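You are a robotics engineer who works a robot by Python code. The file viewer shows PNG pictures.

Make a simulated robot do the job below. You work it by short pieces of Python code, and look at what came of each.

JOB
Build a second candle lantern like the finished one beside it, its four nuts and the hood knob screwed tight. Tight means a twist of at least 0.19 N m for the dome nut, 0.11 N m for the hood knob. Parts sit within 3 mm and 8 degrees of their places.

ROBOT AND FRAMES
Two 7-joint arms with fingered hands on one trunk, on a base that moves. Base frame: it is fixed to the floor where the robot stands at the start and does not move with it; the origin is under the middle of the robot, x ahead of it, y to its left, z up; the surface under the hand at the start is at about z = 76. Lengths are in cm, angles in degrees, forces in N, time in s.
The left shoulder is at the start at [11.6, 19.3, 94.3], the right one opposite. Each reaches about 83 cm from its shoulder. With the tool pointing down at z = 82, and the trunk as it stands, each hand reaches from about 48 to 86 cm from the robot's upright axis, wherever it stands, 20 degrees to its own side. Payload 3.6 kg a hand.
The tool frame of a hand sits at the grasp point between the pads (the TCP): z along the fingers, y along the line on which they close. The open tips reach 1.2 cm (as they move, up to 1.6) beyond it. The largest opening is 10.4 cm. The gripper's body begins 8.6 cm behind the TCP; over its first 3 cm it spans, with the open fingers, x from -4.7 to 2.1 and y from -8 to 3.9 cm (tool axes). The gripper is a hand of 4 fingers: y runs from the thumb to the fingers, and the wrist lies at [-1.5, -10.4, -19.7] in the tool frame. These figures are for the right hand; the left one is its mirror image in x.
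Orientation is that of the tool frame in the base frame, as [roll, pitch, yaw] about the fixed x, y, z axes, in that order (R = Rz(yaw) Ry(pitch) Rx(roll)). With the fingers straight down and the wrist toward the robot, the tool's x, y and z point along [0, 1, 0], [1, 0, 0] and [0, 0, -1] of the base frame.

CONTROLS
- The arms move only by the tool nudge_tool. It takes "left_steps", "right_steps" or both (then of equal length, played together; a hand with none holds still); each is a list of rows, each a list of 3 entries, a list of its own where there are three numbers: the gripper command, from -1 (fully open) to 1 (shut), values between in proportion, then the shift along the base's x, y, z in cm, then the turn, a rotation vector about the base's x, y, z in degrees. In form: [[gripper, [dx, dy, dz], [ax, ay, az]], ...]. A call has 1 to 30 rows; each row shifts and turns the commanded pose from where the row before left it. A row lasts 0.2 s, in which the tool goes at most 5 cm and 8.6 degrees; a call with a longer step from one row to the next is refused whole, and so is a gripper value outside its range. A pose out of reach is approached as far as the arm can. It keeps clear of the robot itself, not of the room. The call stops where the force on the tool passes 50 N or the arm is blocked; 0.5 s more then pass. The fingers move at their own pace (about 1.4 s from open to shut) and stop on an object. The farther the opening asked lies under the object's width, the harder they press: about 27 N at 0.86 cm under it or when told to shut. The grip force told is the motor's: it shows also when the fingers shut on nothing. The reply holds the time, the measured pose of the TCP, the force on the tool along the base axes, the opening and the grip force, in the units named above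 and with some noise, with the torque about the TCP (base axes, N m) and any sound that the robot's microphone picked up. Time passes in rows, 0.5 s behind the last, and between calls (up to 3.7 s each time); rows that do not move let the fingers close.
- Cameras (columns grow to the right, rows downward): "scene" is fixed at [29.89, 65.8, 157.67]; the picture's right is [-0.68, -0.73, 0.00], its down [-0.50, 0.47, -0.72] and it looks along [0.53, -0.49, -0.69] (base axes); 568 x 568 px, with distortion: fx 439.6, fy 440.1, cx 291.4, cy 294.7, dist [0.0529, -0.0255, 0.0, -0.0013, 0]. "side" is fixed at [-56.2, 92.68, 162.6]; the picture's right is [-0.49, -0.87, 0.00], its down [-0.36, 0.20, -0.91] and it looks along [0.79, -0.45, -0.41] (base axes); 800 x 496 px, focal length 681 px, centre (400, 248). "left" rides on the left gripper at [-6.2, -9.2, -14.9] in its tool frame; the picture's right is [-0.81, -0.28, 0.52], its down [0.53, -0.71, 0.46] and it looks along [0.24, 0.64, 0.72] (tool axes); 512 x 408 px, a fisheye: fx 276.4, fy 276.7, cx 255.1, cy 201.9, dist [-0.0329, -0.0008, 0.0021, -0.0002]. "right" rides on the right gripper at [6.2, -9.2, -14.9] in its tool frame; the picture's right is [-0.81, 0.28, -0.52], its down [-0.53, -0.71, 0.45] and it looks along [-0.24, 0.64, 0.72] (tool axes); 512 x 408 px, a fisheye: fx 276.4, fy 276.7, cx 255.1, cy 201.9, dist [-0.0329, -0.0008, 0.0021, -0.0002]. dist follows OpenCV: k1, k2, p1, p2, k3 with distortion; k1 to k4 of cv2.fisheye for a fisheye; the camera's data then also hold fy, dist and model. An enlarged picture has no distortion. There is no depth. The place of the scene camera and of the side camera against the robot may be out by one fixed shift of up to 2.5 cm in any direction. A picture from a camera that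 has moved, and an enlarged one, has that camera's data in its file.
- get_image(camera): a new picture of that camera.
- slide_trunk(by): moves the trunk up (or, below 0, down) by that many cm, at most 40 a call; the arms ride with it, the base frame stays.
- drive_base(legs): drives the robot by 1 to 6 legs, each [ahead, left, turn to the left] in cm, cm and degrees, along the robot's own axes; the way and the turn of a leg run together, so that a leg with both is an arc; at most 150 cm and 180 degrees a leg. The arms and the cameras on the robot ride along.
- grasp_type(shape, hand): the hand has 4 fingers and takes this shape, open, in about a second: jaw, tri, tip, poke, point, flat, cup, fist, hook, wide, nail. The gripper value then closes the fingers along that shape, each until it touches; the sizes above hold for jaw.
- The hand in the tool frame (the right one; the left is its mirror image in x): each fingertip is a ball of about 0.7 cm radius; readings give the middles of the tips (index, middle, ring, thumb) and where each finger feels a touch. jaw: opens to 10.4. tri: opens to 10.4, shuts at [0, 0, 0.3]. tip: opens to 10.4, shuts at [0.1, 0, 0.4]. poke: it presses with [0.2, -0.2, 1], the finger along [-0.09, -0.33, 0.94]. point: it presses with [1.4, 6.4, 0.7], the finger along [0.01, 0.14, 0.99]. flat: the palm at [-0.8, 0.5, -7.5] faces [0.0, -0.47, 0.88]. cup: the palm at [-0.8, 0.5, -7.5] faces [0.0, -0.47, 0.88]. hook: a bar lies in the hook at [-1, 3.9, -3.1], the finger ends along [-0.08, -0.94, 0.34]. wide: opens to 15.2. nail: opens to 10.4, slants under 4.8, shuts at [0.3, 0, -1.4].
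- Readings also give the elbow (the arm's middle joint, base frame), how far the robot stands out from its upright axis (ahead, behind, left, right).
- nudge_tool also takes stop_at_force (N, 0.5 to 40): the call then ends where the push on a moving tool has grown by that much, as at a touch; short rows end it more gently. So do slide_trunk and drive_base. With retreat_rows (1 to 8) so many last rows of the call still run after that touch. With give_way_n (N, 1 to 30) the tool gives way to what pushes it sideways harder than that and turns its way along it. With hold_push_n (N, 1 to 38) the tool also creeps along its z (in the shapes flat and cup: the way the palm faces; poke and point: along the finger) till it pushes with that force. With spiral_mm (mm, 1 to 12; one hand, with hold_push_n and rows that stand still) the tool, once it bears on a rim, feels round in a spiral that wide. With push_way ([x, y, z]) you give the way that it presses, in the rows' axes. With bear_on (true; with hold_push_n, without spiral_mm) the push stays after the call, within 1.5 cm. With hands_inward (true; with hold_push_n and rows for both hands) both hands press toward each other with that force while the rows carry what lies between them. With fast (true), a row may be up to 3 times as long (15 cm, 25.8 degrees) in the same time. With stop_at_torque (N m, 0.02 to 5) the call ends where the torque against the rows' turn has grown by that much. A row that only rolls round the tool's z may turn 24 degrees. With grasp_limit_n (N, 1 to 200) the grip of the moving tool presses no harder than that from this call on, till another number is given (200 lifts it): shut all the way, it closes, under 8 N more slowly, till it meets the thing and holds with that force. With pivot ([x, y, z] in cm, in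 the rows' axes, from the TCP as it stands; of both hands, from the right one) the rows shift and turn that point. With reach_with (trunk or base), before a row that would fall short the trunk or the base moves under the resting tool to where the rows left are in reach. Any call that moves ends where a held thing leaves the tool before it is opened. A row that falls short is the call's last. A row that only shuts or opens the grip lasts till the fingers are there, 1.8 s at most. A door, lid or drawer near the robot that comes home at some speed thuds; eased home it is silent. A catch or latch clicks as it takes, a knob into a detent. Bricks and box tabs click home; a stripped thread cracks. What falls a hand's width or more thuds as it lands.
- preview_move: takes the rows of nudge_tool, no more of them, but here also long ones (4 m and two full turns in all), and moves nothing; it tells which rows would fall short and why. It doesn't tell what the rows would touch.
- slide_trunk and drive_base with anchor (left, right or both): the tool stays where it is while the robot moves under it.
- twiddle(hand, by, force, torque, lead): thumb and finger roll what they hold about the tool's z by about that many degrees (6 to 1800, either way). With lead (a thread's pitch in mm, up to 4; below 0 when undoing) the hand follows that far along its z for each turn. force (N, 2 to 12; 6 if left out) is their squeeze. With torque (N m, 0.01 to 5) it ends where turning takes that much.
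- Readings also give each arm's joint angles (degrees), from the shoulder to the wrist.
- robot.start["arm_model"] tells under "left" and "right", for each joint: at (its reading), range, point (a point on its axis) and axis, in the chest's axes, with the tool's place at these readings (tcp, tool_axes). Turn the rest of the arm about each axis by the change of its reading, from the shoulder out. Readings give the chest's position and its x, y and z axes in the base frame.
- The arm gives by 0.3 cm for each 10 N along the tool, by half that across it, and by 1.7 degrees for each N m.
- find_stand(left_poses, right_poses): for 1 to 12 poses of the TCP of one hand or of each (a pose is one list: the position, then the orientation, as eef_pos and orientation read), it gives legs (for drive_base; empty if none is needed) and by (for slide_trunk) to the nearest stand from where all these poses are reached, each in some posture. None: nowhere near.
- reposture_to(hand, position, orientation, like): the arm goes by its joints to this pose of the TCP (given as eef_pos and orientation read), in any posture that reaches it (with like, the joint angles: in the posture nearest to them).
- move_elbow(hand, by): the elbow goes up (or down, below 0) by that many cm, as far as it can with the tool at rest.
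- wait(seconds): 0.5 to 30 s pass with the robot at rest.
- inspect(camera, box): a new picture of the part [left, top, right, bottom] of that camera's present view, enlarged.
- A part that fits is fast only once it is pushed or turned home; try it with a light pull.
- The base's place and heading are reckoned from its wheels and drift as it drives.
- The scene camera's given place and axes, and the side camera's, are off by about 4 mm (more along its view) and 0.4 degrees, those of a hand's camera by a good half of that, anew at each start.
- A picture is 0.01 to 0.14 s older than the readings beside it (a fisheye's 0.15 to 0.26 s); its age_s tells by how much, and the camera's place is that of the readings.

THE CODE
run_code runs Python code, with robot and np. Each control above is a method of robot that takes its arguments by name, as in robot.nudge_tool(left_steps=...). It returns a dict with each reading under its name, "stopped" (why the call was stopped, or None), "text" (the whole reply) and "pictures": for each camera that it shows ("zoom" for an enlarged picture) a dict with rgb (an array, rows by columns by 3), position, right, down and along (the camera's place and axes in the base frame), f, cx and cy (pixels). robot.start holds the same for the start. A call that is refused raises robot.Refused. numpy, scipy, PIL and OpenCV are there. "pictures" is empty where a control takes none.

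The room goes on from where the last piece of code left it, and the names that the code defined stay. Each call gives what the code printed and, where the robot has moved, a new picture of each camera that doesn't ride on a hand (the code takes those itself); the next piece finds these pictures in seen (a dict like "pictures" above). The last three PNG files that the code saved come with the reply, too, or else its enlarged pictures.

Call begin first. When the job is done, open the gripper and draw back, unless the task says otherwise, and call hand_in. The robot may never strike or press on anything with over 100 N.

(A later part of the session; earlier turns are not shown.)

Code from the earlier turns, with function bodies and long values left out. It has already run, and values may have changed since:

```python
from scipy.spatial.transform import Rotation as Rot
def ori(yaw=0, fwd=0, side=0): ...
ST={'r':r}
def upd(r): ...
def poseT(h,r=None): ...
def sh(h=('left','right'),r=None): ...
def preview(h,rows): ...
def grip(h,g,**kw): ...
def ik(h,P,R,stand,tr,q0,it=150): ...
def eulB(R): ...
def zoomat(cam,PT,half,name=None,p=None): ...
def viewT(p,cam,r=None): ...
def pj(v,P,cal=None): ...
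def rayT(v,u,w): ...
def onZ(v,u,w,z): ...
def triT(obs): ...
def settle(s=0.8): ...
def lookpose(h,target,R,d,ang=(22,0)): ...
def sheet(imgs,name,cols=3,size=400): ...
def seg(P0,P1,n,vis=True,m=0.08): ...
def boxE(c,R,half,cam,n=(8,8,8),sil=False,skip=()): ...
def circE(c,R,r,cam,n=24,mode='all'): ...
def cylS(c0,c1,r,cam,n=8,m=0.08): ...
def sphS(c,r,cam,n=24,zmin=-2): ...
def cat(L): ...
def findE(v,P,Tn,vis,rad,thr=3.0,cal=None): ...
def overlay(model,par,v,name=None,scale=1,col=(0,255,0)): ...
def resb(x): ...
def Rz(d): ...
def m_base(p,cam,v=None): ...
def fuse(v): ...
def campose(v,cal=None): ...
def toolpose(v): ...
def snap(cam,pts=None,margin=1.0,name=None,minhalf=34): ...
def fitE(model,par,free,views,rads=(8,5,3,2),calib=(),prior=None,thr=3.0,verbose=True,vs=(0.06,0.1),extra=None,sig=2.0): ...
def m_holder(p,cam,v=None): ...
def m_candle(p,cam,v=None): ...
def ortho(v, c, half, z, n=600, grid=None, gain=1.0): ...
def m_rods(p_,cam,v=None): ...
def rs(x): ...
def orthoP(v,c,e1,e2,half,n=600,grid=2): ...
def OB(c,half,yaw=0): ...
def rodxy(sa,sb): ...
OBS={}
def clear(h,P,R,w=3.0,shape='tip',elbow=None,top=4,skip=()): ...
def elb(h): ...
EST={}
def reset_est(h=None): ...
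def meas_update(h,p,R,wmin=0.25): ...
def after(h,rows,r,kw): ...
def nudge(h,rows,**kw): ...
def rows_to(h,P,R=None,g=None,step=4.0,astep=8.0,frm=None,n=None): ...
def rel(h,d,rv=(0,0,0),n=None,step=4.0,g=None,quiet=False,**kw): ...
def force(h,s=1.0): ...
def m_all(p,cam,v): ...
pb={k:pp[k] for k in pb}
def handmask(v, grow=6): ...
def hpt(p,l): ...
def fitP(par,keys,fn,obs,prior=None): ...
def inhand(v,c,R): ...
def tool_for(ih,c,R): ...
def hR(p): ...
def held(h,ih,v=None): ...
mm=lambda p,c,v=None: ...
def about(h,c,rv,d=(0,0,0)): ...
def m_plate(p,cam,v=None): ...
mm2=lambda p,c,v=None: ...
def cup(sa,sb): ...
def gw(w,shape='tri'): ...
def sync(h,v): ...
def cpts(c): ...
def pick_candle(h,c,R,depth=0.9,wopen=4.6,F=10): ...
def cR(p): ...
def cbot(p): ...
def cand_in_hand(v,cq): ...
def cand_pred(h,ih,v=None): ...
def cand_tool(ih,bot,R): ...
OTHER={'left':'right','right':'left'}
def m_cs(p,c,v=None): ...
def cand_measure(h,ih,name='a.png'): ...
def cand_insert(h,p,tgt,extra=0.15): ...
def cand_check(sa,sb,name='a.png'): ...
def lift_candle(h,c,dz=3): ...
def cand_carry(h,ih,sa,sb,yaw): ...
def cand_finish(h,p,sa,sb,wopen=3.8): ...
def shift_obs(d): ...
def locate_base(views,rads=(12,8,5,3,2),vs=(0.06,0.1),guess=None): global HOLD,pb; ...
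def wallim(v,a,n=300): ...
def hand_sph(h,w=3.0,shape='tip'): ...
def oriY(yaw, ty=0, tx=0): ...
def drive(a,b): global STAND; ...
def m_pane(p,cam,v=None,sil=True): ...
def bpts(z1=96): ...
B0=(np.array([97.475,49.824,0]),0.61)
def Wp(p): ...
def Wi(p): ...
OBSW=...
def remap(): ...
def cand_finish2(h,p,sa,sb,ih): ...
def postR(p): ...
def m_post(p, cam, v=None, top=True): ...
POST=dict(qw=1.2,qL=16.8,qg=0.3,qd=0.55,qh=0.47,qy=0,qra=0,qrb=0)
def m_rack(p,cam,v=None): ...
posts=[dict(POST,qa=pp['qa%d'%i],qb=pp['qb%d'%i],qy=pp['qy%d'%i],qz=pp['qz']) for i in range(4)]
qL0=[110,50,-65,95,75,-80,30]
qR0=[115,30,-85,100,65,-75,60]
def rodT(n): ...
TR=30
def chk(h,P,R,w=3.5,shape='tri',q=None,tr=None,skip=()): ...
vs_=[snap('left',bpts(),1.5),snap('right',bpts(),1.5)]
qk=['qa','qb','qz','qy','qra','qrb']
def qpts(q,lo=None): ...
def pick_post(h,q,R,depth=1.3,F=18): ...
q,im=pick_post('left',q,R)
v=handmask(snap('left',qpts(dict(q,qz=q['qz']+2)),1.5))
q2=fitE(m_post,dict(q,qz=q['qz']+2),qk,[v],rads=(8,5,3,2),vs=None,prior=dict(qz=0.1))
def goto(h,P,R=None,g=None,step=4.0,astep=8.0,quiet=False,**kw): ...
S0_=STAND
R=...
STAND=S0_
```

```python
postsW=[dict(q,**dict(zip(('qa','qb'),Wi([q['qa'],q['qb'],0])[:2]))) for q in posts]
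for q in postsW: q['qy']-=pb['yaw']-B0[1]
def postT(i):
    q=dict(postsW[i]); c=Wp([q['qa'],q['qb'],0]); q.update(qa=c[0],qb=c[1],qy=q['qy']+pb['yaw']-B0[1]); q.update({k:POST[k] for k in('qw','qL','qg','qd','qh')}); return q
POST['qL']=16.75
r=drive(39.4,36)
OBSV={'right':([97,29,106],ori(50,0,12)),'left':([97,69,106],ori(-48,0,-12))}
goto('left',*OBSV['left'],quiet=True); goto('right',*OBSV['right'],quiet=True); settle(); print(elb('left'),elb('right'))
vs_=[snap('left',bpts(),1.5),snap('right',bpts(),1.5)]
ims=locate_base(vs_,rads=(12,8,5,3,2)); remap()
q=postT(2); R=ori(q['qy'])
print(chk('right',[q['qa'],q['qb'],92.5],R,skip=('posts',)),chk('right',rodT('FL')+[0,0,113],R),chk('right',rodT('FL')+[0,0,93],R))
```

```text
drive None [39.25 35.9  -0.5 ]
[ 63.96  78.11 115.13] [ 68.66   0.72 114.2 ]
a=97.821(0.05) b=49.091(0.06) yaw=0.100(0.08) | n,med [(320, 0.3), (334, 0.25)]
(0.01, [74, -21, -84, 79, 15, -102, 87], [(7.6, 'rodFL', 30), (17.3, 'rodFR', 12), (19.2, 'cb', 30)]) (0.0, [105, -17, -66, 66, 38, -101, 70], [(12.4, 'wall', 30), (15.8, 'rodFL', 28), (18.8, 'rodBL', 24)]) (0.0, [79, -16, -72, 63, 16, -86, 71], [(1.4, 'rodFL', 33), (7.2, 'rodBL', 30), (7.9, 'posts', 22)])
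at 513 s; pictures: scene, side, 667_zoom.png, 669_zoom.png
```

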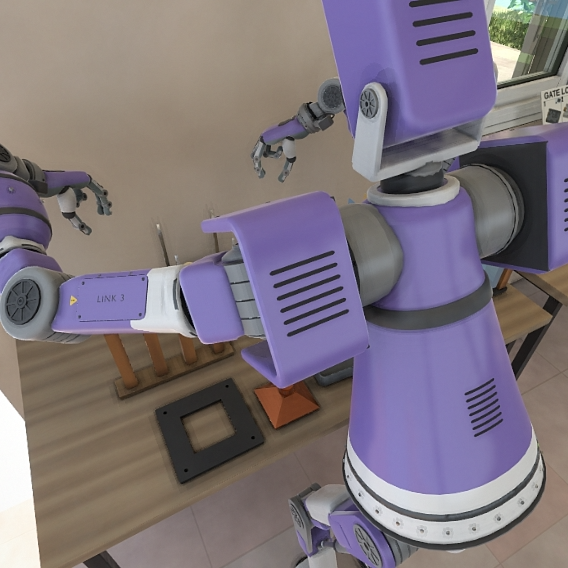

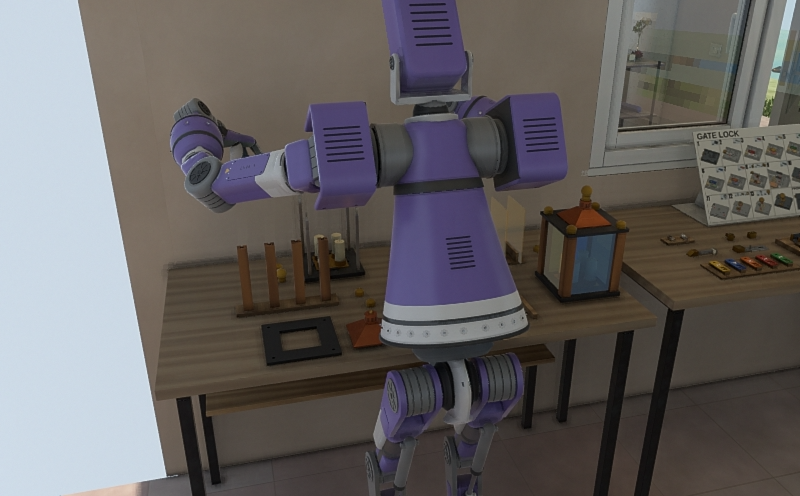

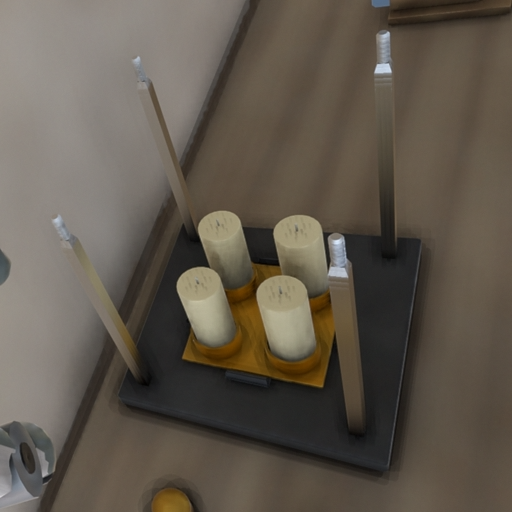

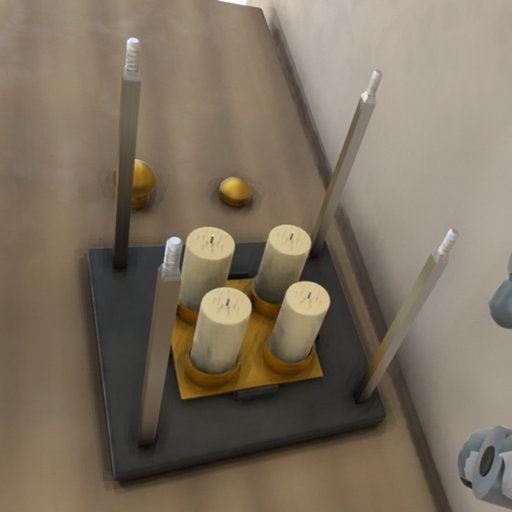

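```python
q=postT(2); R=ori(q['qy'])
r=goto('left',[q['qa']+4,q['qb']+2,104],R,g=gw(4.2),quiet=True); print(elb('left'))
q,im=pick_post('left',q,R)
def lift_post(h,q,dz=2):
    F0=force(h)[0]
    r=rel(h,[0,0,dz],n=8,stop_at_force=12); print('load',force(h)[0]-F0)
    v=handmask(snap(h,qpts(dict(q,qz=q['qz']+dz)),1.5))
    q2=fitE(m_post,dict(q,qz=q['qz']+dz),qk,[v],rads=(8,5,3,2),vs=None,prior=dict(qz=0.1))
    return q2,v
q2,v=lift_post('left',q)
sheet([im,overlay(m_post,q2,v)],'a.png',2,512)
```

```text
[ 52.33  84.66 117.21]
qa=77.618(0.01) qb=60.523(0.01) qy=-0.620(0.35) | n,med [(114, 0.27)]
left t=522 stop None T [77.67 60.34 92.83] rv [ 0.1 -0.  -0.7] F [-0.4  0.5  0. ] M [-0.01  0.02 -0.01] w 4.36 f 0.0 j [ 34  72 -36 138  30 -70  62]
left t=524 stop None T [77.67 60.33 92.83] rv [-0.  -0.1 -0.7] F [-0.3 -0.2  0.4] M [-0.02 -0.01  0.01] w 1.66 f 17.8 j [ 34  72 -36 138  30 -70  62]
[[-0.9, 1.43, 0.44], [0.9, 1.39, 0.23], [2.48, -0.72, -5.69], [-0.03, -2.16, 0.38]] [[-0.88, 0.89, 0.39], [0.92, 0.83, 0.39], None, [-0.03, -1.51, 0.26]]
left t=527 stop None T [77.67 60.58 94.75] rv [-0.  -0.1 -0.7] F [ 0.3  0.8 -0.6] M [0.01 0.   0.01] w 1.66 f 17.3 j [ 36  74 -34 140  34 -72  62]
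load [ 0.76 -0.53 -0.5 ]
qa=77.527(0.06) qb=60.500(0.03) qz=95.938(0.08) qy=-1.324(0.48) qra=-0.037(0.12) qrb=0.050(0.18) | n,med [(74, 0.28)]
at 528 s; pictures: scene, side, a.png
```

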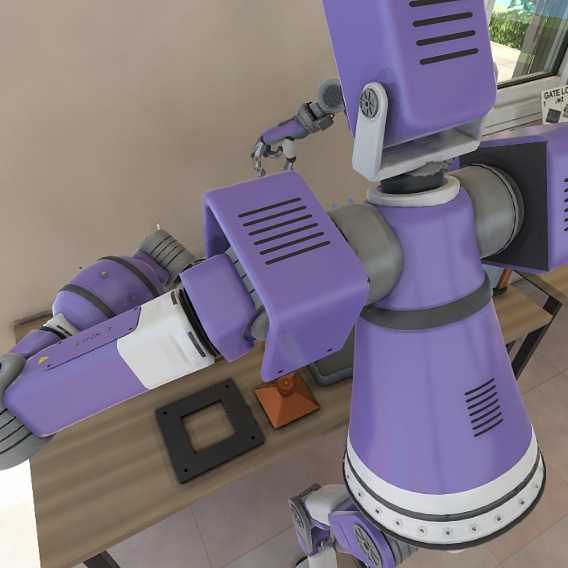

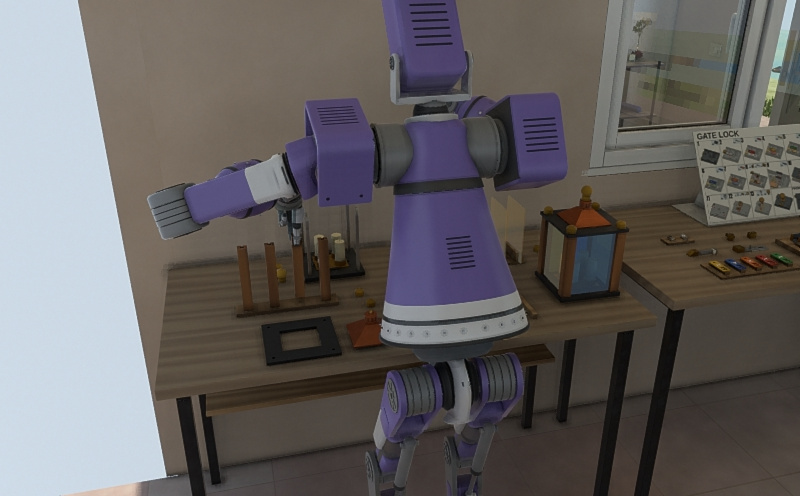

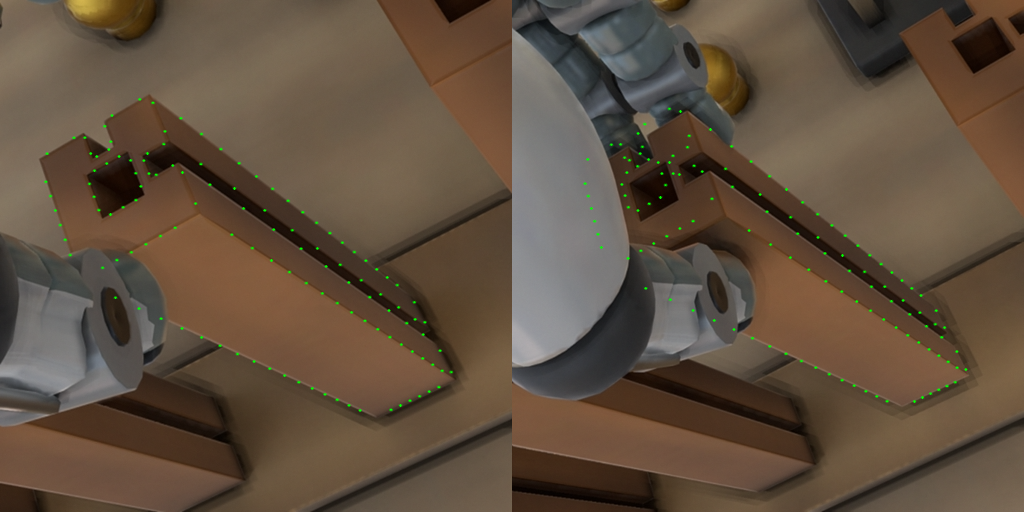

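```python
P=EST['left'][0]
r=goto('left',P+[0,0,4],None,step=0.6,stop_at_force=8); settle()
v=snap('right',[[77.6,60.5,77],[77.6,60.5,86]],2.5,'a.png')
vS=snap('side',[[77.6+1,60.5+0.7,77],[77.6+1,60.5+0.7,88]],3,'b.png')
```

```text
left t=530 stop None T [77.54 60.43 98.79] rv [ 0.   0.  -0.7] F [-0.1  0.6  0. ] M [ 0.    0.03 -0.01] w 1.66 f 18.2 j [ 40  75 -31 143  42 -76  61]
at 531 s; pictures: scene, side, a.png, b.png
```

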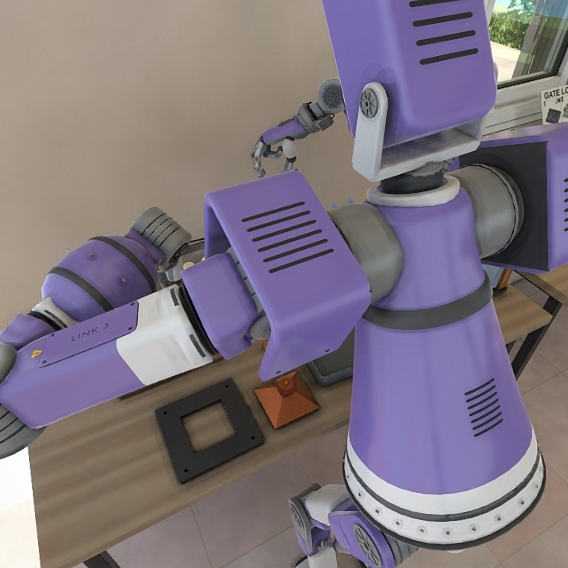

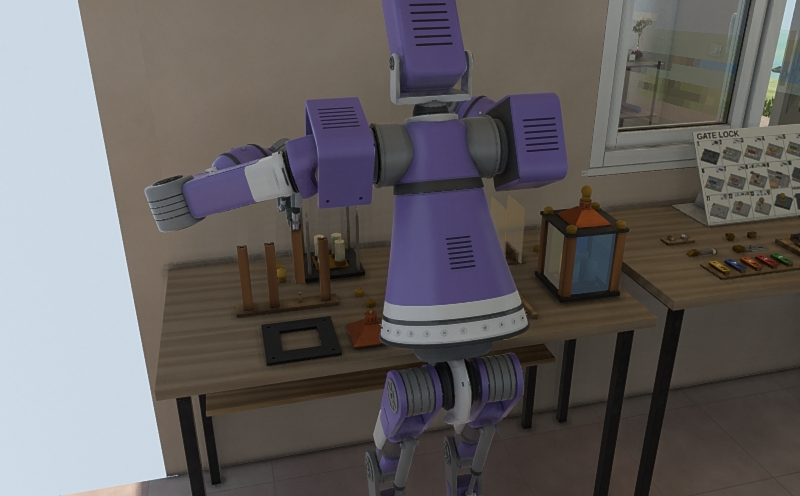

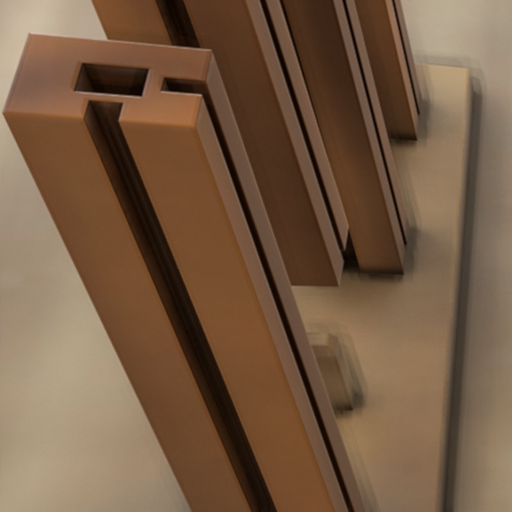

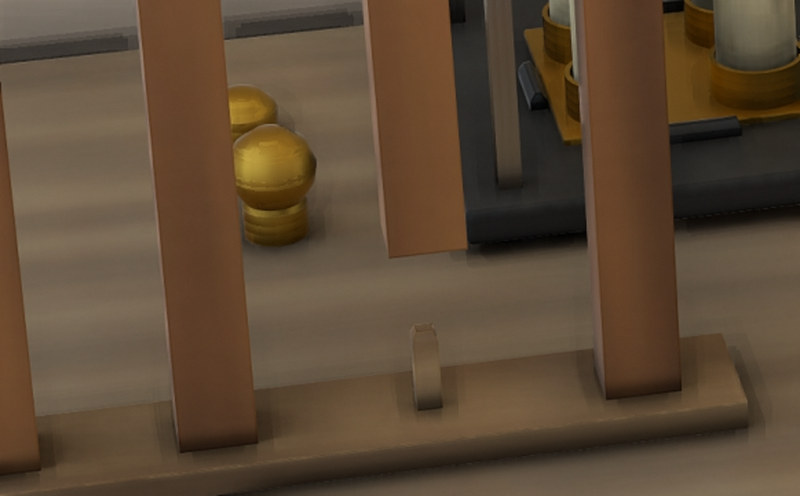

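```python
PLACED={}
def q_from(c,R):
    ax=R[:,2]; Q=Rot.from_rotvec(np.cross([0,0,1.],ax)/max(1e-9,np.linalg.norm(np.cross([0,0,1.],ax)))*np.arccos(np.clip(ax[2],-1,1)))
    rv=np.degrees(Q.as_rotvec()); Y=Q.as_matrix().T@R
    return dict(POST,qa=c[0],qb=c[1],qz=c[2],qra=rv[0],qrb=rv[1],qy=np.degrees(np.arctan2(Y[1,0],Y[0,0])))
def qtop(q): return np.array([q['qa'],q['qb'],q['qz']])
def qbot(q): return qtop(q)-postR(q)[:,2]*q['qL']
RY=dict(FL=0,FR=90,BL=-90,BR=180); RS=dict(FL=(-1,1),FR=(-1,-1),BL=(1,1),BR=(1,-1))
ZB=77.58
def m_scene(p,cam,v=None):
    R=Rz(p['yaw']); c=np.array([p['a'],p['b'],0]); L=[]; zb=p['zb']
    L+=boxE(c+[0,0,zb-0.6],R,[p['hb'],p['hb'],0.6],cam,(14,14,0),sil=True,skip=[(2,-1)])
    for n,(sa,sb) in RS.items():
        q=c+R@[sa*p['s'],sb*p['s'],0]
        if n in PLACED: L+=m_post(dict(POST,qa=q[0],qb=q[1],qz=ZB+POST['qL'],qy=p['yaw']+RY[n]),cam)
        else: L+=boxE(q+[0,0,(zb+1+94.0)/2],R,[p['hr'],p['hr'],(94.0-zb-1)/2],cam,(0,0,14))
        L+=cylS(q+[0,0,p['zt']-1.2],q+[0,0,p['zt']-0.1],p['rs'],cam,4)
        L+=circE(q+[0,0,p['zt']],R,p['rs']*0.9,cam,12,'back')
    return L
def m_ps(p,cam,v=None): return m_scene(p,cam)+m_post(p,cam)
def post_measure(h,ih,name='a.png',rads=(8,5,3,2),own=True,free=None):
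    settle(); q=q_from(*held(h,ih)); pts=qpts(q)+[[q['qa'],q['qb'],max(77,qbot(q)[2]-8)]]
    v1=snap(h,pts+[[pb['a'],pb['b'],77]],2.0); handmask(v1); v2=snap(OTHER[h],pts,2.5)
    q=q_from(*held(h,ih,v1)); vv=[v1,v2] if own else [v2]
    p=fitE(m_ps,{**pb,**q},free or qk,vv,rads=rads,prior=dict(qz=0.3,qra=3,qrb=3,qy=4))
    sheet([overlay(m_ps,p,v) for v in vv],name,2,600)
    ih2=inhand(v1,qtop(p),postR(p)); sync(h,v1)
    print('top',qtop(p),'bottom',qbot(p))
    return p,ih2,vv
IHp=inhand(v if False else snap('left'),qtop(q2)+[0,0,4.0-0.1],postR(q2))
r=goto('left',[84,60.5,102],None,step=2,quiet=True); r=goto('left',[85,60,114],None,step=3,quiet=True)
def post_target(ih,n,zbot): return tool_for(ih,rodT(n)+[0,0,zbot+POST['qL']],Rz(pb['yaw']+RY[n]))
P,R=post_target(IHp,'FL',97.3)
r=goto('left',P,R,step=2); print(elb('left'))
OBSV['right']=([94,32,106],ori(45,8,18)); goto('right',*OBSV['right'],quiet=True)
p,IHp,vv=post_measure('left',IHp); print(rodT('FL'))
```

```text
left t=534 stop None T [ 91.18  55.78 113.1 ] rv [-0.1 -0.1  0.4] F [-1.   0.2 -1.6] M [-0.02 -0.01  0.  ] w 1.61 f 18.5 j [  83   44  -38  114   51 -103   46]
[ 65.94  75.85 115.78]
qa=90.964(0.04) qb=55.687(0.04) qz=114.023(0.06) qy=-0.473(0.56) qra=-0.821(0.14) qrb=0.210(0.15) | n,med [(233, 0.17), (178, 0.35)]
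top [ 90.96  55.69 114.02] bottom [90.9  55.45 97.27]
[91.01 55.88  0.  ]
at 536 s; pictures: scene, side, a.png
```

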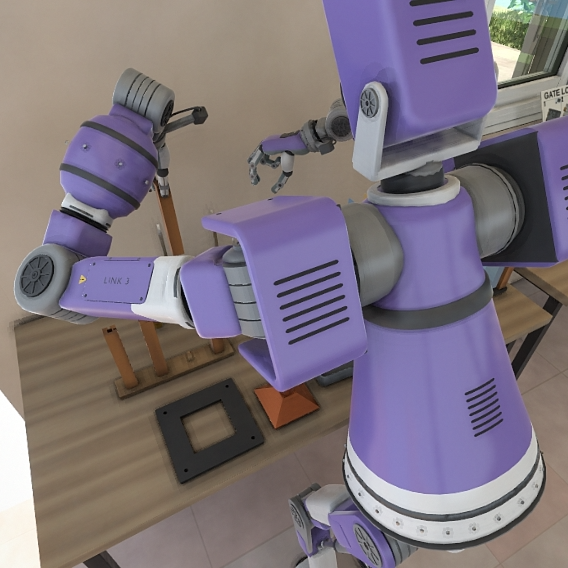

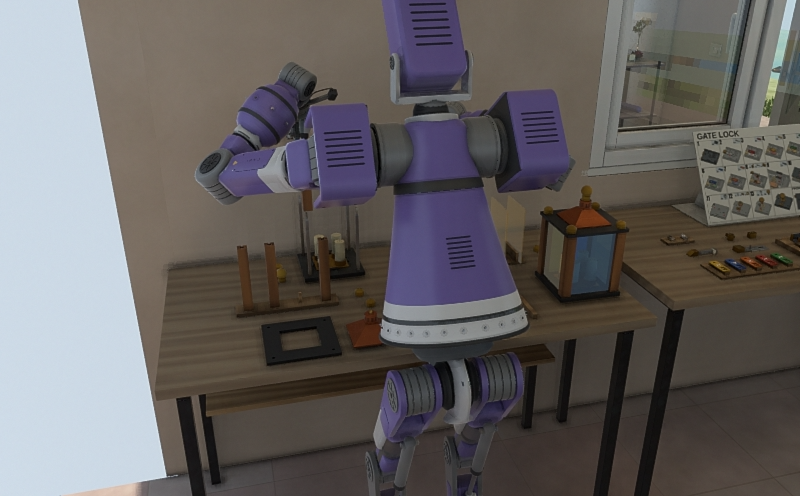

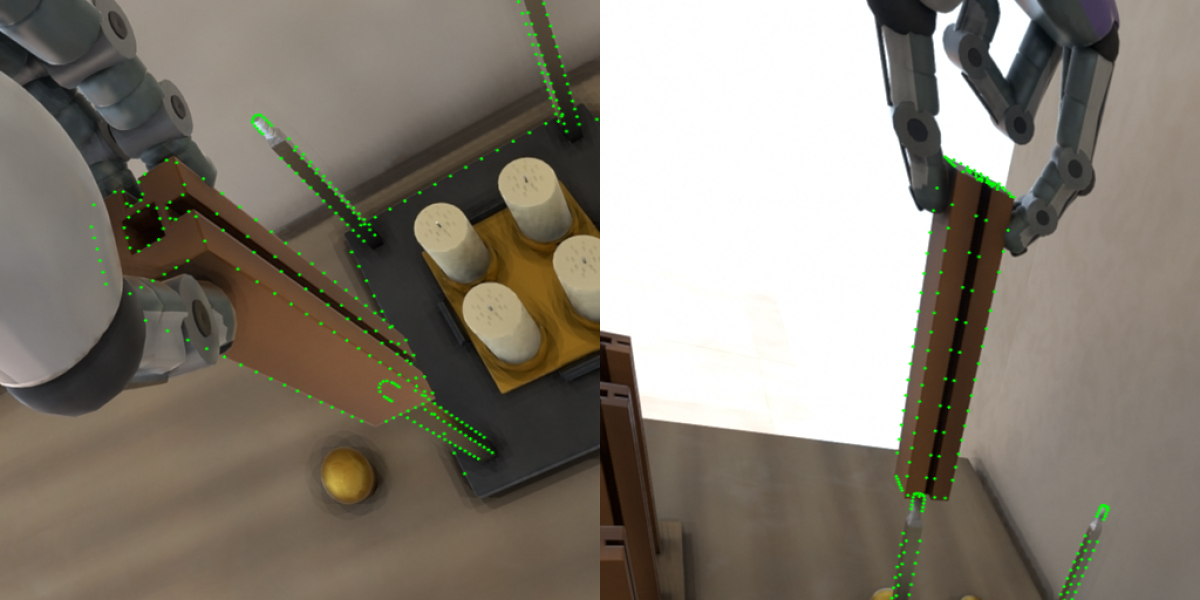

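```python
def correct(h,v1,c,R,c2,R2,**kw):
    # move so that a body measured at (c,R) goes to (c2,R2); v1 is the own-hand picture of that moment
    P,Rt=toolpose(v1); Q=R2@R.T; d=np.array(c2)+Q@(P-np.array(c))-P; rv=np.degrees(Rot.from_matrix(Q).as_rotvec())
    print('correct',d,rv)
    return rel(h,d,rv,n=max(2,int(np.ceil(np.linalg.norm(d)/0.5))),quiet=True,**kw)
def post_correct(h,p,vv,n,zbot):
    return correct(h,vv[0],qtop(p),postR(p),rodT(n)+[0,0,zbot+POST['qL']],Rz(pb['yaw']+RY[n]))
post_correct('left',p,vv,'FL',96.8)
p,IHp,vv=post_measure('left',IHp,rads=(5,3,2)); print(rodT('FL'))
```

```text
correct [ 0.05  0.21 -0.47] [ 0.82 -0.21  0.57]
qa=91.016(0.04) qb=55.885(0.04) qz=113.532(0.06) qy=0.284(0.57) qra=0.137(0.15) qrb=0.231(0.14) | n,med [(240, 0.2), (184, 0.25)]
top [ 91.02  55.88 113.53] bottom [90.95 55.92 96.78]
[91.01 55.88  0.  ]
at 538 s; pictures: scene, side, a.png
```

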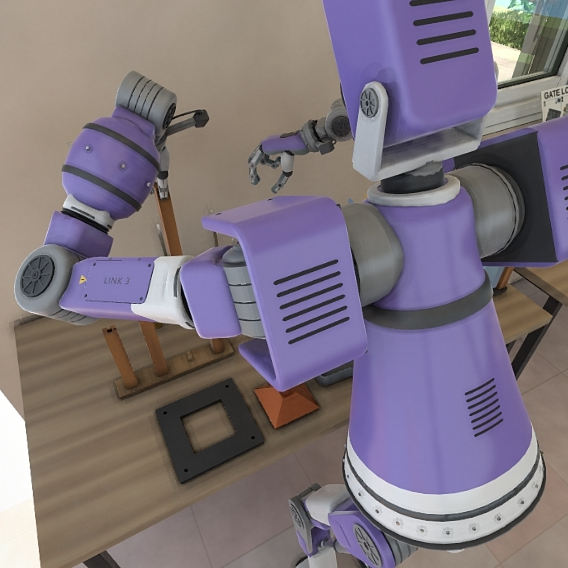

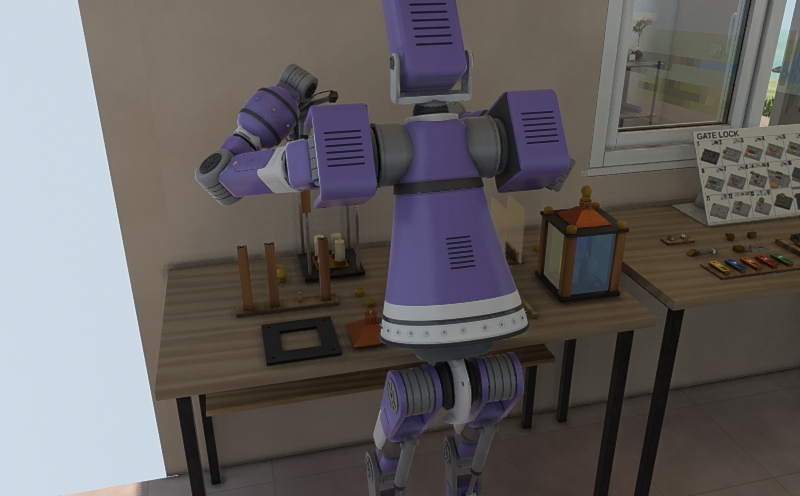

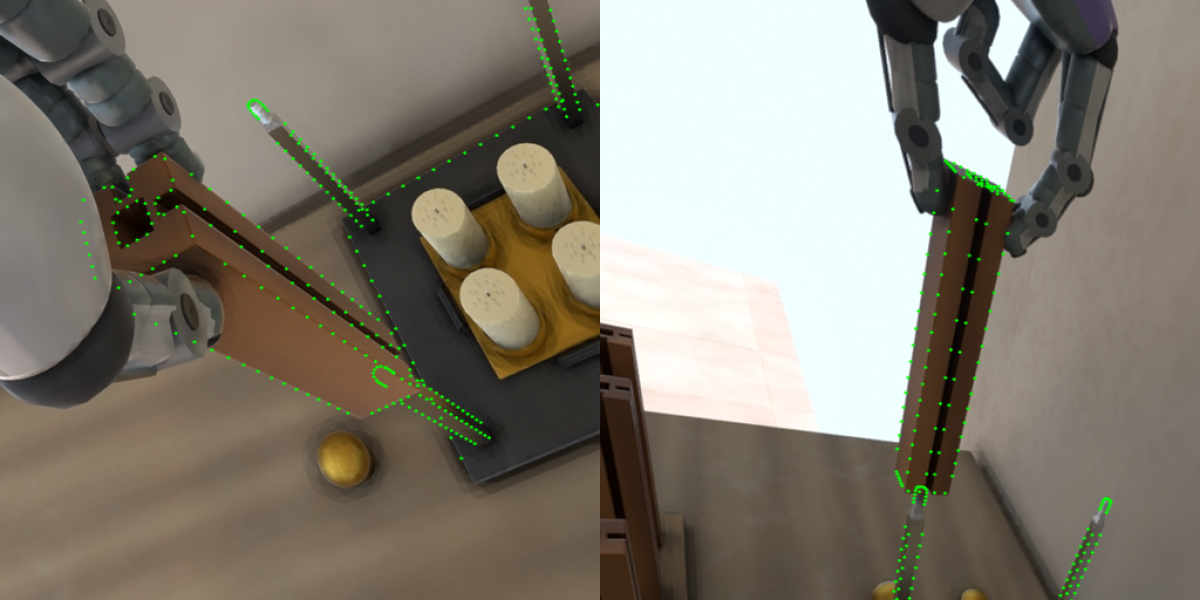

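```python
def post_insert(h,p,n):
    d=rodT(n)-qbot(p); rel(h,[0.7*d[0],0.7*d[1],0],n=1,quiet=True)
    zb=qbot(p)[2]; z0=EST[h][0][2]
    r=rel(h,[0,0,-(zb-93.0)],n=20,stop_at_force=3)
    if r['stopped']: print('stopped with foot at',zb-(z0-poseT(h)[0][2])); return False
    r=rel(h,[0,0,-(93.0-78.6)],n=24,stop_at_force=6)
    if r['stopped']: print('stopped with foot at',zb-(z0-poseT(h)[0][2])); return False
    r=rel(h,[0,0,-1.5],n=12,stop_at_force=4); print('foot at',zb-(z0-poseT(h)[0][2]))
    return True
ok=post_insert('left',p,'FL')
p,IHp,vv=post_measure('left',IHp,rads=(6,4,2))
```

```text
left t=542 stop None T [ 91.29  56.05 108.86] rv [ 0.8 -0.2  1.3] F [ 0.2 -0.5 -0.5] M [ 0.02 -0.03 -0.02] w 1.62 f 17.5 j [ 77  46 -40 116  47 -99  47]
left t=549 stop None T [91.12 56.03 94.42] rv [ 0.8 -0.3  1.3] F [-0.   2.6  0.4] M [-0.02 -0.03 -0.04] w 1.62 f 18.6 j [ 60  48 -46 113  33 -80  50]
left t=551 stop stopped in row 9 (left hand): the force on the tool changed by as much as was asked; the commanded pose now lies on the row's line, as far along as the tool got T [91.27 56.01 93.45] rv [ 0.8 -0.2  1.3] F [-0.4  1.8  1.2] M [ 0.01 -0.02 -0.06] w 1.57 f 18.0 j [ 59  47 -47 112  32 -79  50]
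foot at 77.68656529751009
qa=91.054(0.03) qb=55.837(0.04) qz=94.515(0.05) qy=0.935(0.40) qra=-0.099(0.14) qrb=0.274(0.11) | n,med [(121, 0.28), (171, 0.42)]
top [91.05 55.84 94.51] bottom [90.97 55.81 77.76]
at 552 s; pictures: scene, side, a.png
```

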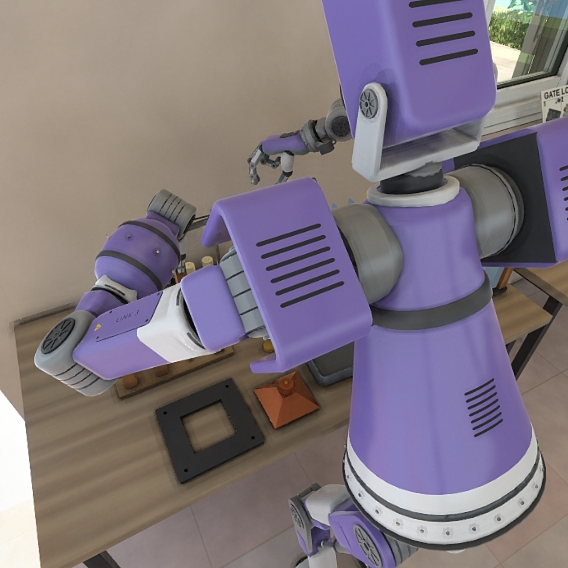

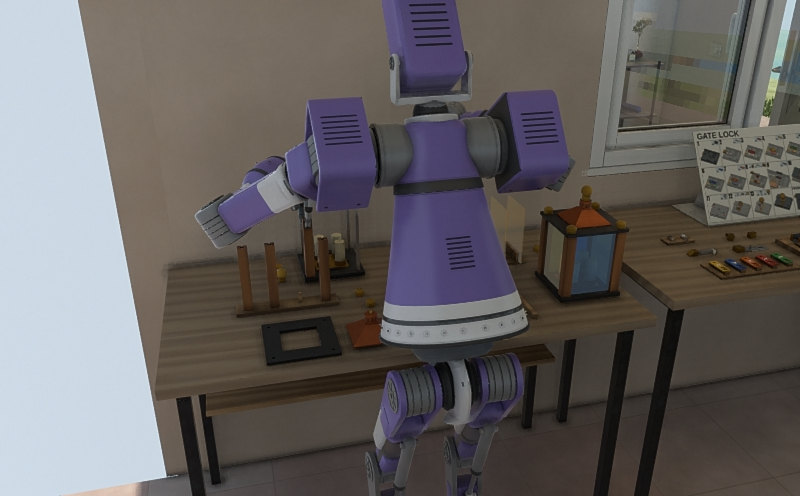

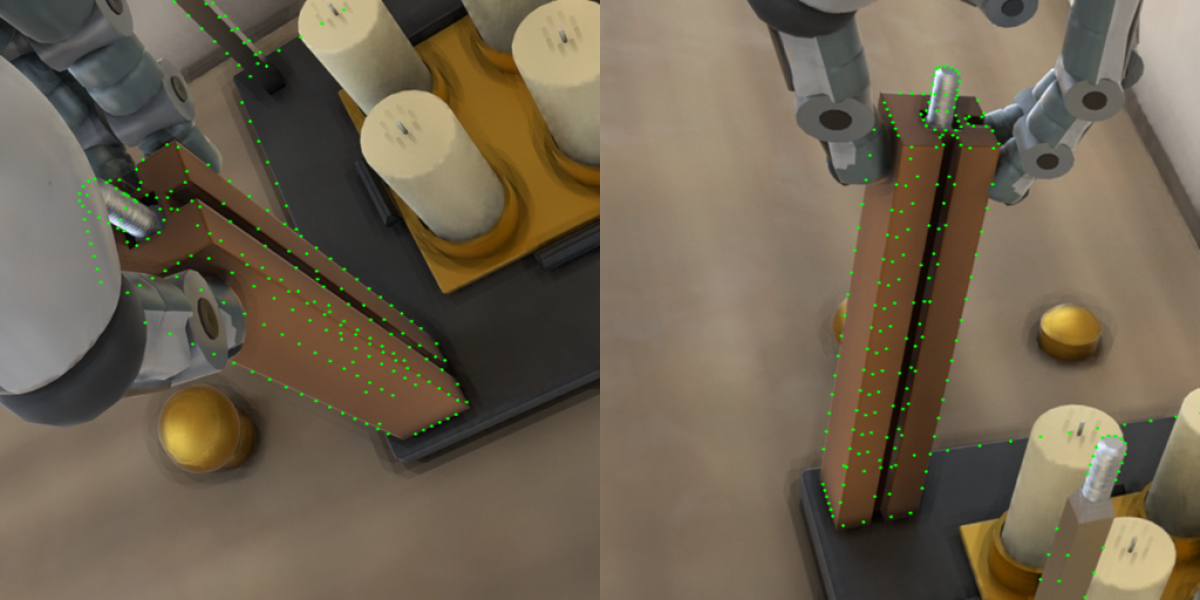

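```python
def post_release(h,n,wopen=3.6):
    grip(h,gw(wopen)); settle(0.5); PLACED[n]=True
    r=rel(h,[0,0,4],step=1,stop_at_force=4,quiet=True); r=rel(h,[0,0,8],step=2.5,quiet=True)
    c,hf,R=OBS['rod'+n]; OBS['rod'+n]=(c,np.array([1.2,1.2,9.5]),R)
post_release('left','FL')
OBSV['left']=([95,70,106],ori(-45,8,-18)); goto('left',*OBSV['left'],quiet=True); settle()
q=dict(POST,qa=rodT('FL')[0],qb=rodT('FL')[1],qz=94.5,qy=pb['yaw'])
vv=[snap('left',qpts(q),2.5),snap('right',qpts(q),2.5)]
del PLACED['FL']; p=fitE(m_ps,{**pb,**q},['qa','qb','qz','qy','qL'],vv,rads=(4,3,2)); PLACED['FL']=True
POST['qL']=round(p['qL'],2); ZB=p['qz']-POST['qL']; print(POST['qL'],ZB)
q=postT(3); R=ori(q['qy'])
print(chk('right',[q['qa'],q['qb'],92.5],R,skip=('posts',)),chk('right',[q['qa'],q['qb'],104],R),chk('right',rodT('FR')+[0,0,113],ori(90)))
r=goto('right',[q['qa']+3,q['qb']-6,106],R,g=gw(4.2),quiet=True); print(elb('right'))
q,im=pick_post('right',q,R)
q2,v=lift_post('right',q)
sheet([im,overlay(m_post,q2,v)],'a.png',2,512)
```

```text
qa=90.992(0.01) qb=55.853(0.02) qz=94.506(0.03) qy=0.400(0.35) qL=17.018(0.06) | n,med [(163, 0.16), (164, 0.34)]
17.02 77.48553986955449
(0.0, [64, -10, -75, 96, 4, -108, 77], [(6.5, 'rodFL', 30), (12.1, 'rodFR', 30), (18.2, 'cb', 30)]) (0.01, [94, -10, -80, 101, 38, -113, 96], [(9.0, 'posts', 24), (11.5, 'rodFL', 24), (15.7, 'rodFR', 29)]) (0.01, [101, 12, -58, 73, 92, -84, -33], [(11.9, 'wall', 6), (15.8, 'rodFR', 28), (18.4, 'rodFL', 24)])
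[ 74.08  19.37 115.98]
qa=77.511(0.01) qb=53.798(0.01) qy=-1.104(0.33) | n,med [(98, 0.38)]
right t=570 stop None T [77.73 53.82 93.01] rv [ 0.2 -0.2 -0.4] F [-0.8  0.8  0.4] M [-0.    0.01  0.01] w 4.1 f 0.1 j [  88   -8  -95   98   32 -100  102]
right t=572 stop None T [77.72 53.82 93.01] rv [ 0.2 -0.3 -0.4] F [-0.2 -0.7  0.9] M [-0.   -0.03  0.  ] w 1.63 f 18.1 j [  88   -8  -95   98   32 -100  102]
[[0.88, 1.39, 0.35], [-0.95, 1.5, 0.42], [-2.44, -0.73, -5.74], [-0.09, -2.01, 0.28]] [[0.9, 0.96, 0.39], [-0.88, 1.03, 0.43], None, [0.09, -1.49, 0.32]]
right t=574 stop None T [77.54 53.81 95.02] rv [ 0.2 -0.3 -0.4] F [ 0.3 -0.1 -1. ] M [-0.02  0.   -0.04] w 1.62 f 17.9 j [  90   -8  -93   99   34 -103  102]
load [-0.25  1.38  0.1 ]
qa=77.288(0.06) qb=53.871(0.03) qz=95.936(0.09) qy=-0.230(0.46) qra=-0.010(0.11) qrb=-0.912(0.16) | n,med [(64, 0.17)]
at 575 s; pictures: scene, side, a.png
```

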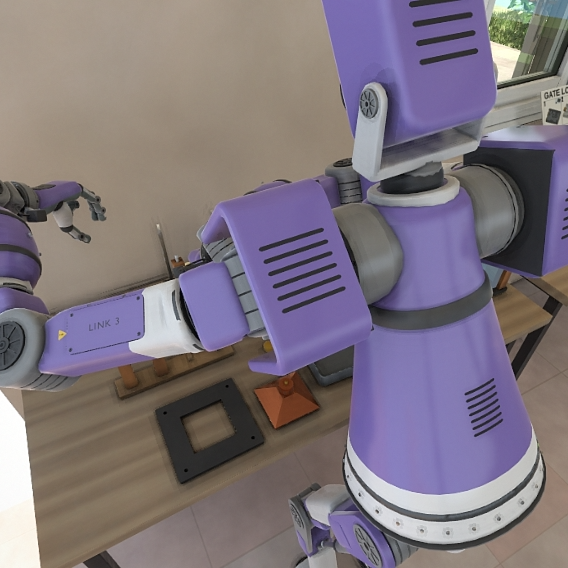

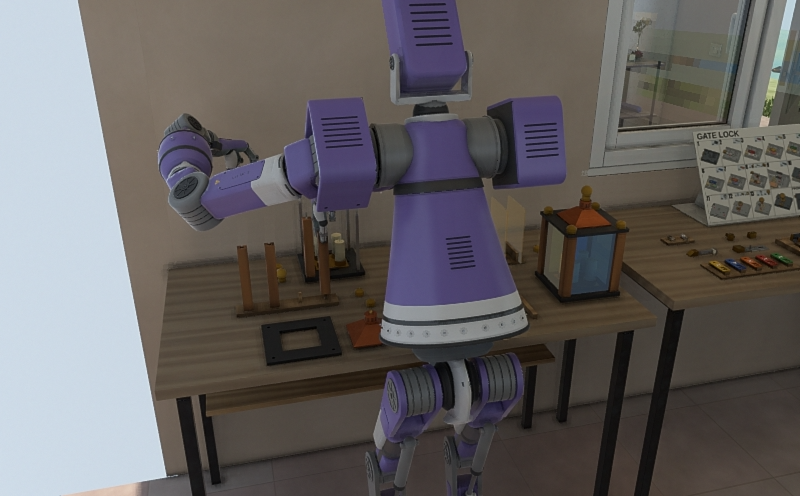

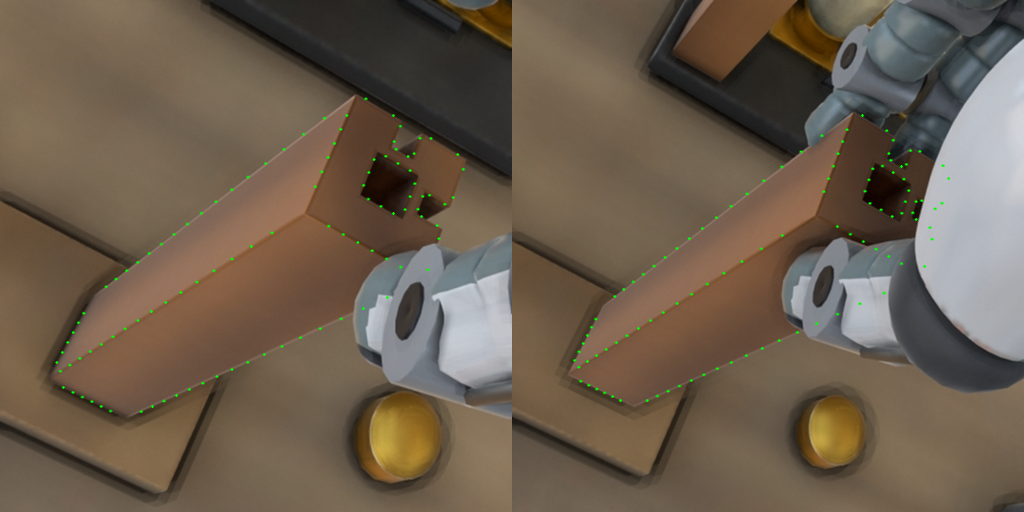

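```python
POST['qL']=17.0; ZB=77.5
IHp=inhand(v,qtop(q2),postR(q2))
r=rel('right',[0,0,3.5],step=0.6,stop_at_force=8,quiet=True)
r=goto('right',[81,45,102],ori(10),step=2,quiet=True)
r=goto('right',[86,42,115],ori(45),step=3,astep=6,quiet=True)
P,R=post_target(IHp,'FR',97.3)
r=goto('right',P+[0,0,1],R,step=2,astep=6,quiet=True); r=goto('right',P,R); print(elb('right'))
goto('left',[93,66,106],ori(-40,8,-18),quiet=True)
p,IHp,vv=post_measure('right',IHp,rads=(12,8,5,3,2)); print(rodT('FR'))
post_correct('right',p,vv,'FR',96.8)
p,IHp,vv=post_measure('right',IHp,rads=(5,3,2)); print(rodT('FR'))
```

```text
right t=579 stop stopped in row 5 (right hand): the held thing left the tool; the commanded pose is now the measured one T [ 79.09  49.86 100.12] rv [-0.   0.3  4.3] F [ 0.4 -0.3 -0.5] M [-0.02  0.01  0.  ] w 0.02 f 0.0 j [  97    1  -88  109   41 -102   96]
right t=583 stop None T [ 91.11  42.51 113.45] rv [-0.2  0.5 90. ] F [-0.2 -0.3 -0.2] M [-0.02  0.04 -0.03] w 0.04 f 17.7 j [105  13 -63  72  97 -82 -33]
[ 74.88  11.84 122.59]
qa=91.485(0.05) qb=42.443(0.08) qz=114.350(0.06) qy=92.980(0.86) qra=0.318(0.34) qrb=1.227(0.23) | n,med [(261, 0.31), (100, 0.39)]
top [ 91.48  42.44 114.35] bottom [91.12 42.54 97.35]
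[91.03 42.28  0.  ]
correct [-0.43 -0.15 -0.56] [-0.35 -1.22 -2.88]
qa=91.266(0.06) qb=42.369(0.09) qz=113.743(0.06) qy=90.257(0.93) qra=-0.266(0.37) qrb=1.206(0.23) | n,med [(282, 0.35), (99, 0.41)]
top [ 91.27  42.37 113.74] bottom [90.91 42.29 96.75]
[91.03 42.28  0.  ]
at 586 s; pictures: scene, side, a.png
```

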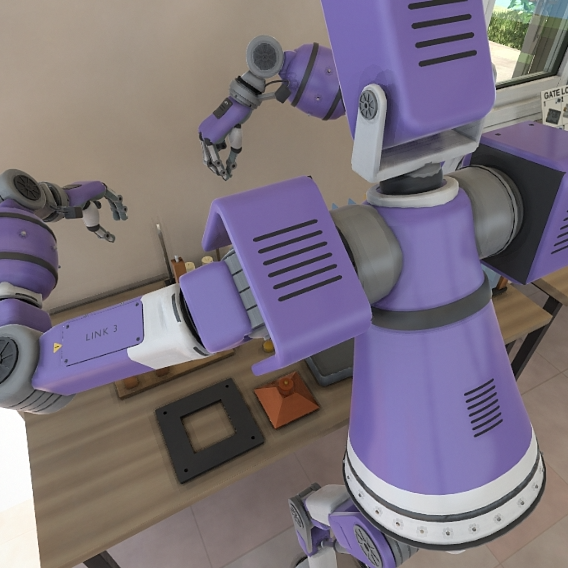

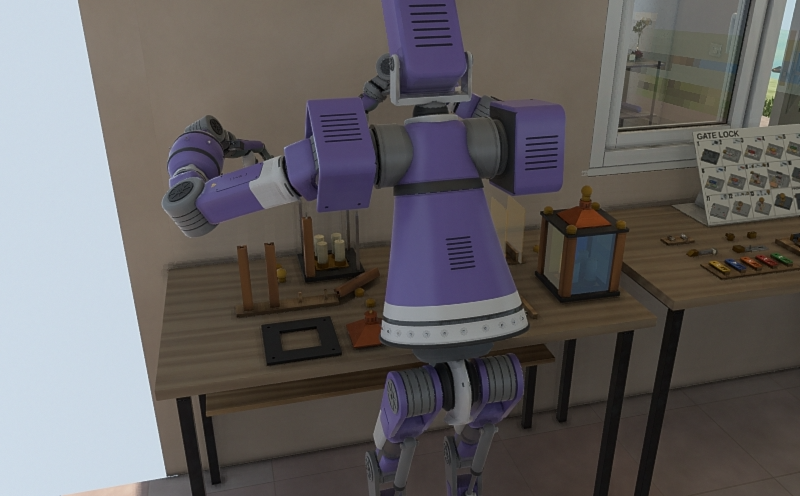

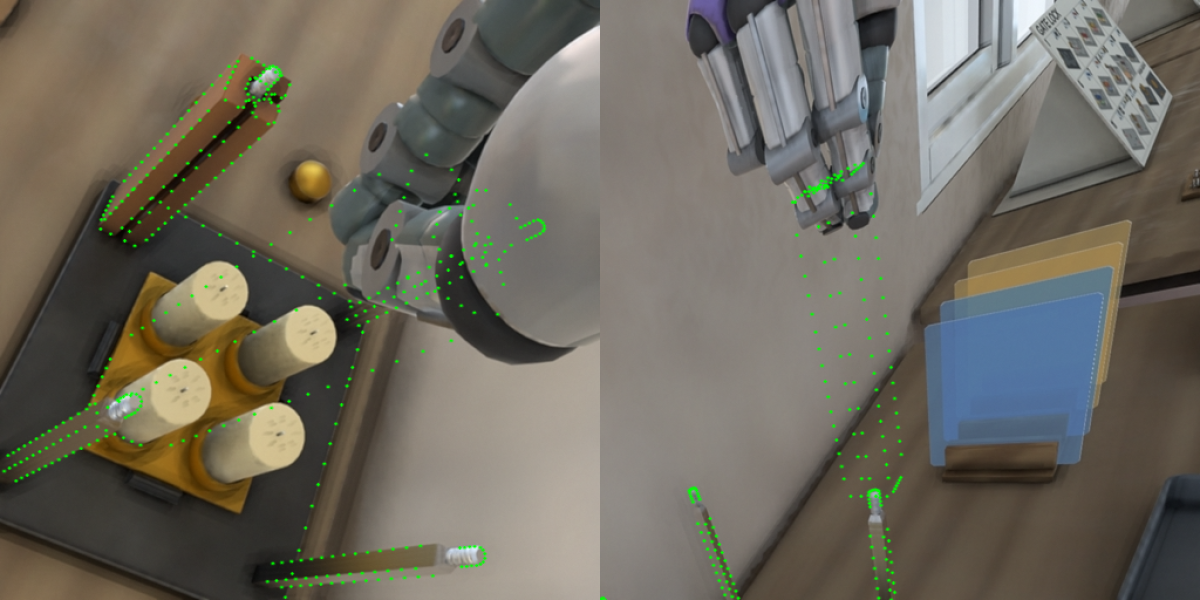

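```python
reset_est()
r=goto('left',[90,70,110],ori(-25,0,0),quiet=True)
r=goto('right',[86,34,108],ori(25,-8,0),g=gw(4),quiet=True); settle()
area=[[a,b,77] for a in(68,90) for b in(32,58)]
va=snap('right',area,1,'a.png'); vb=snap('left',area,1,'b.png')
vs=snap('side',[[a+1,b+.7,77] for a in(70,88) for b in(36,62)],2,'c.png')
```

```text
at 590 s; pictures: scene, side, a.png, b.png, c.png
```

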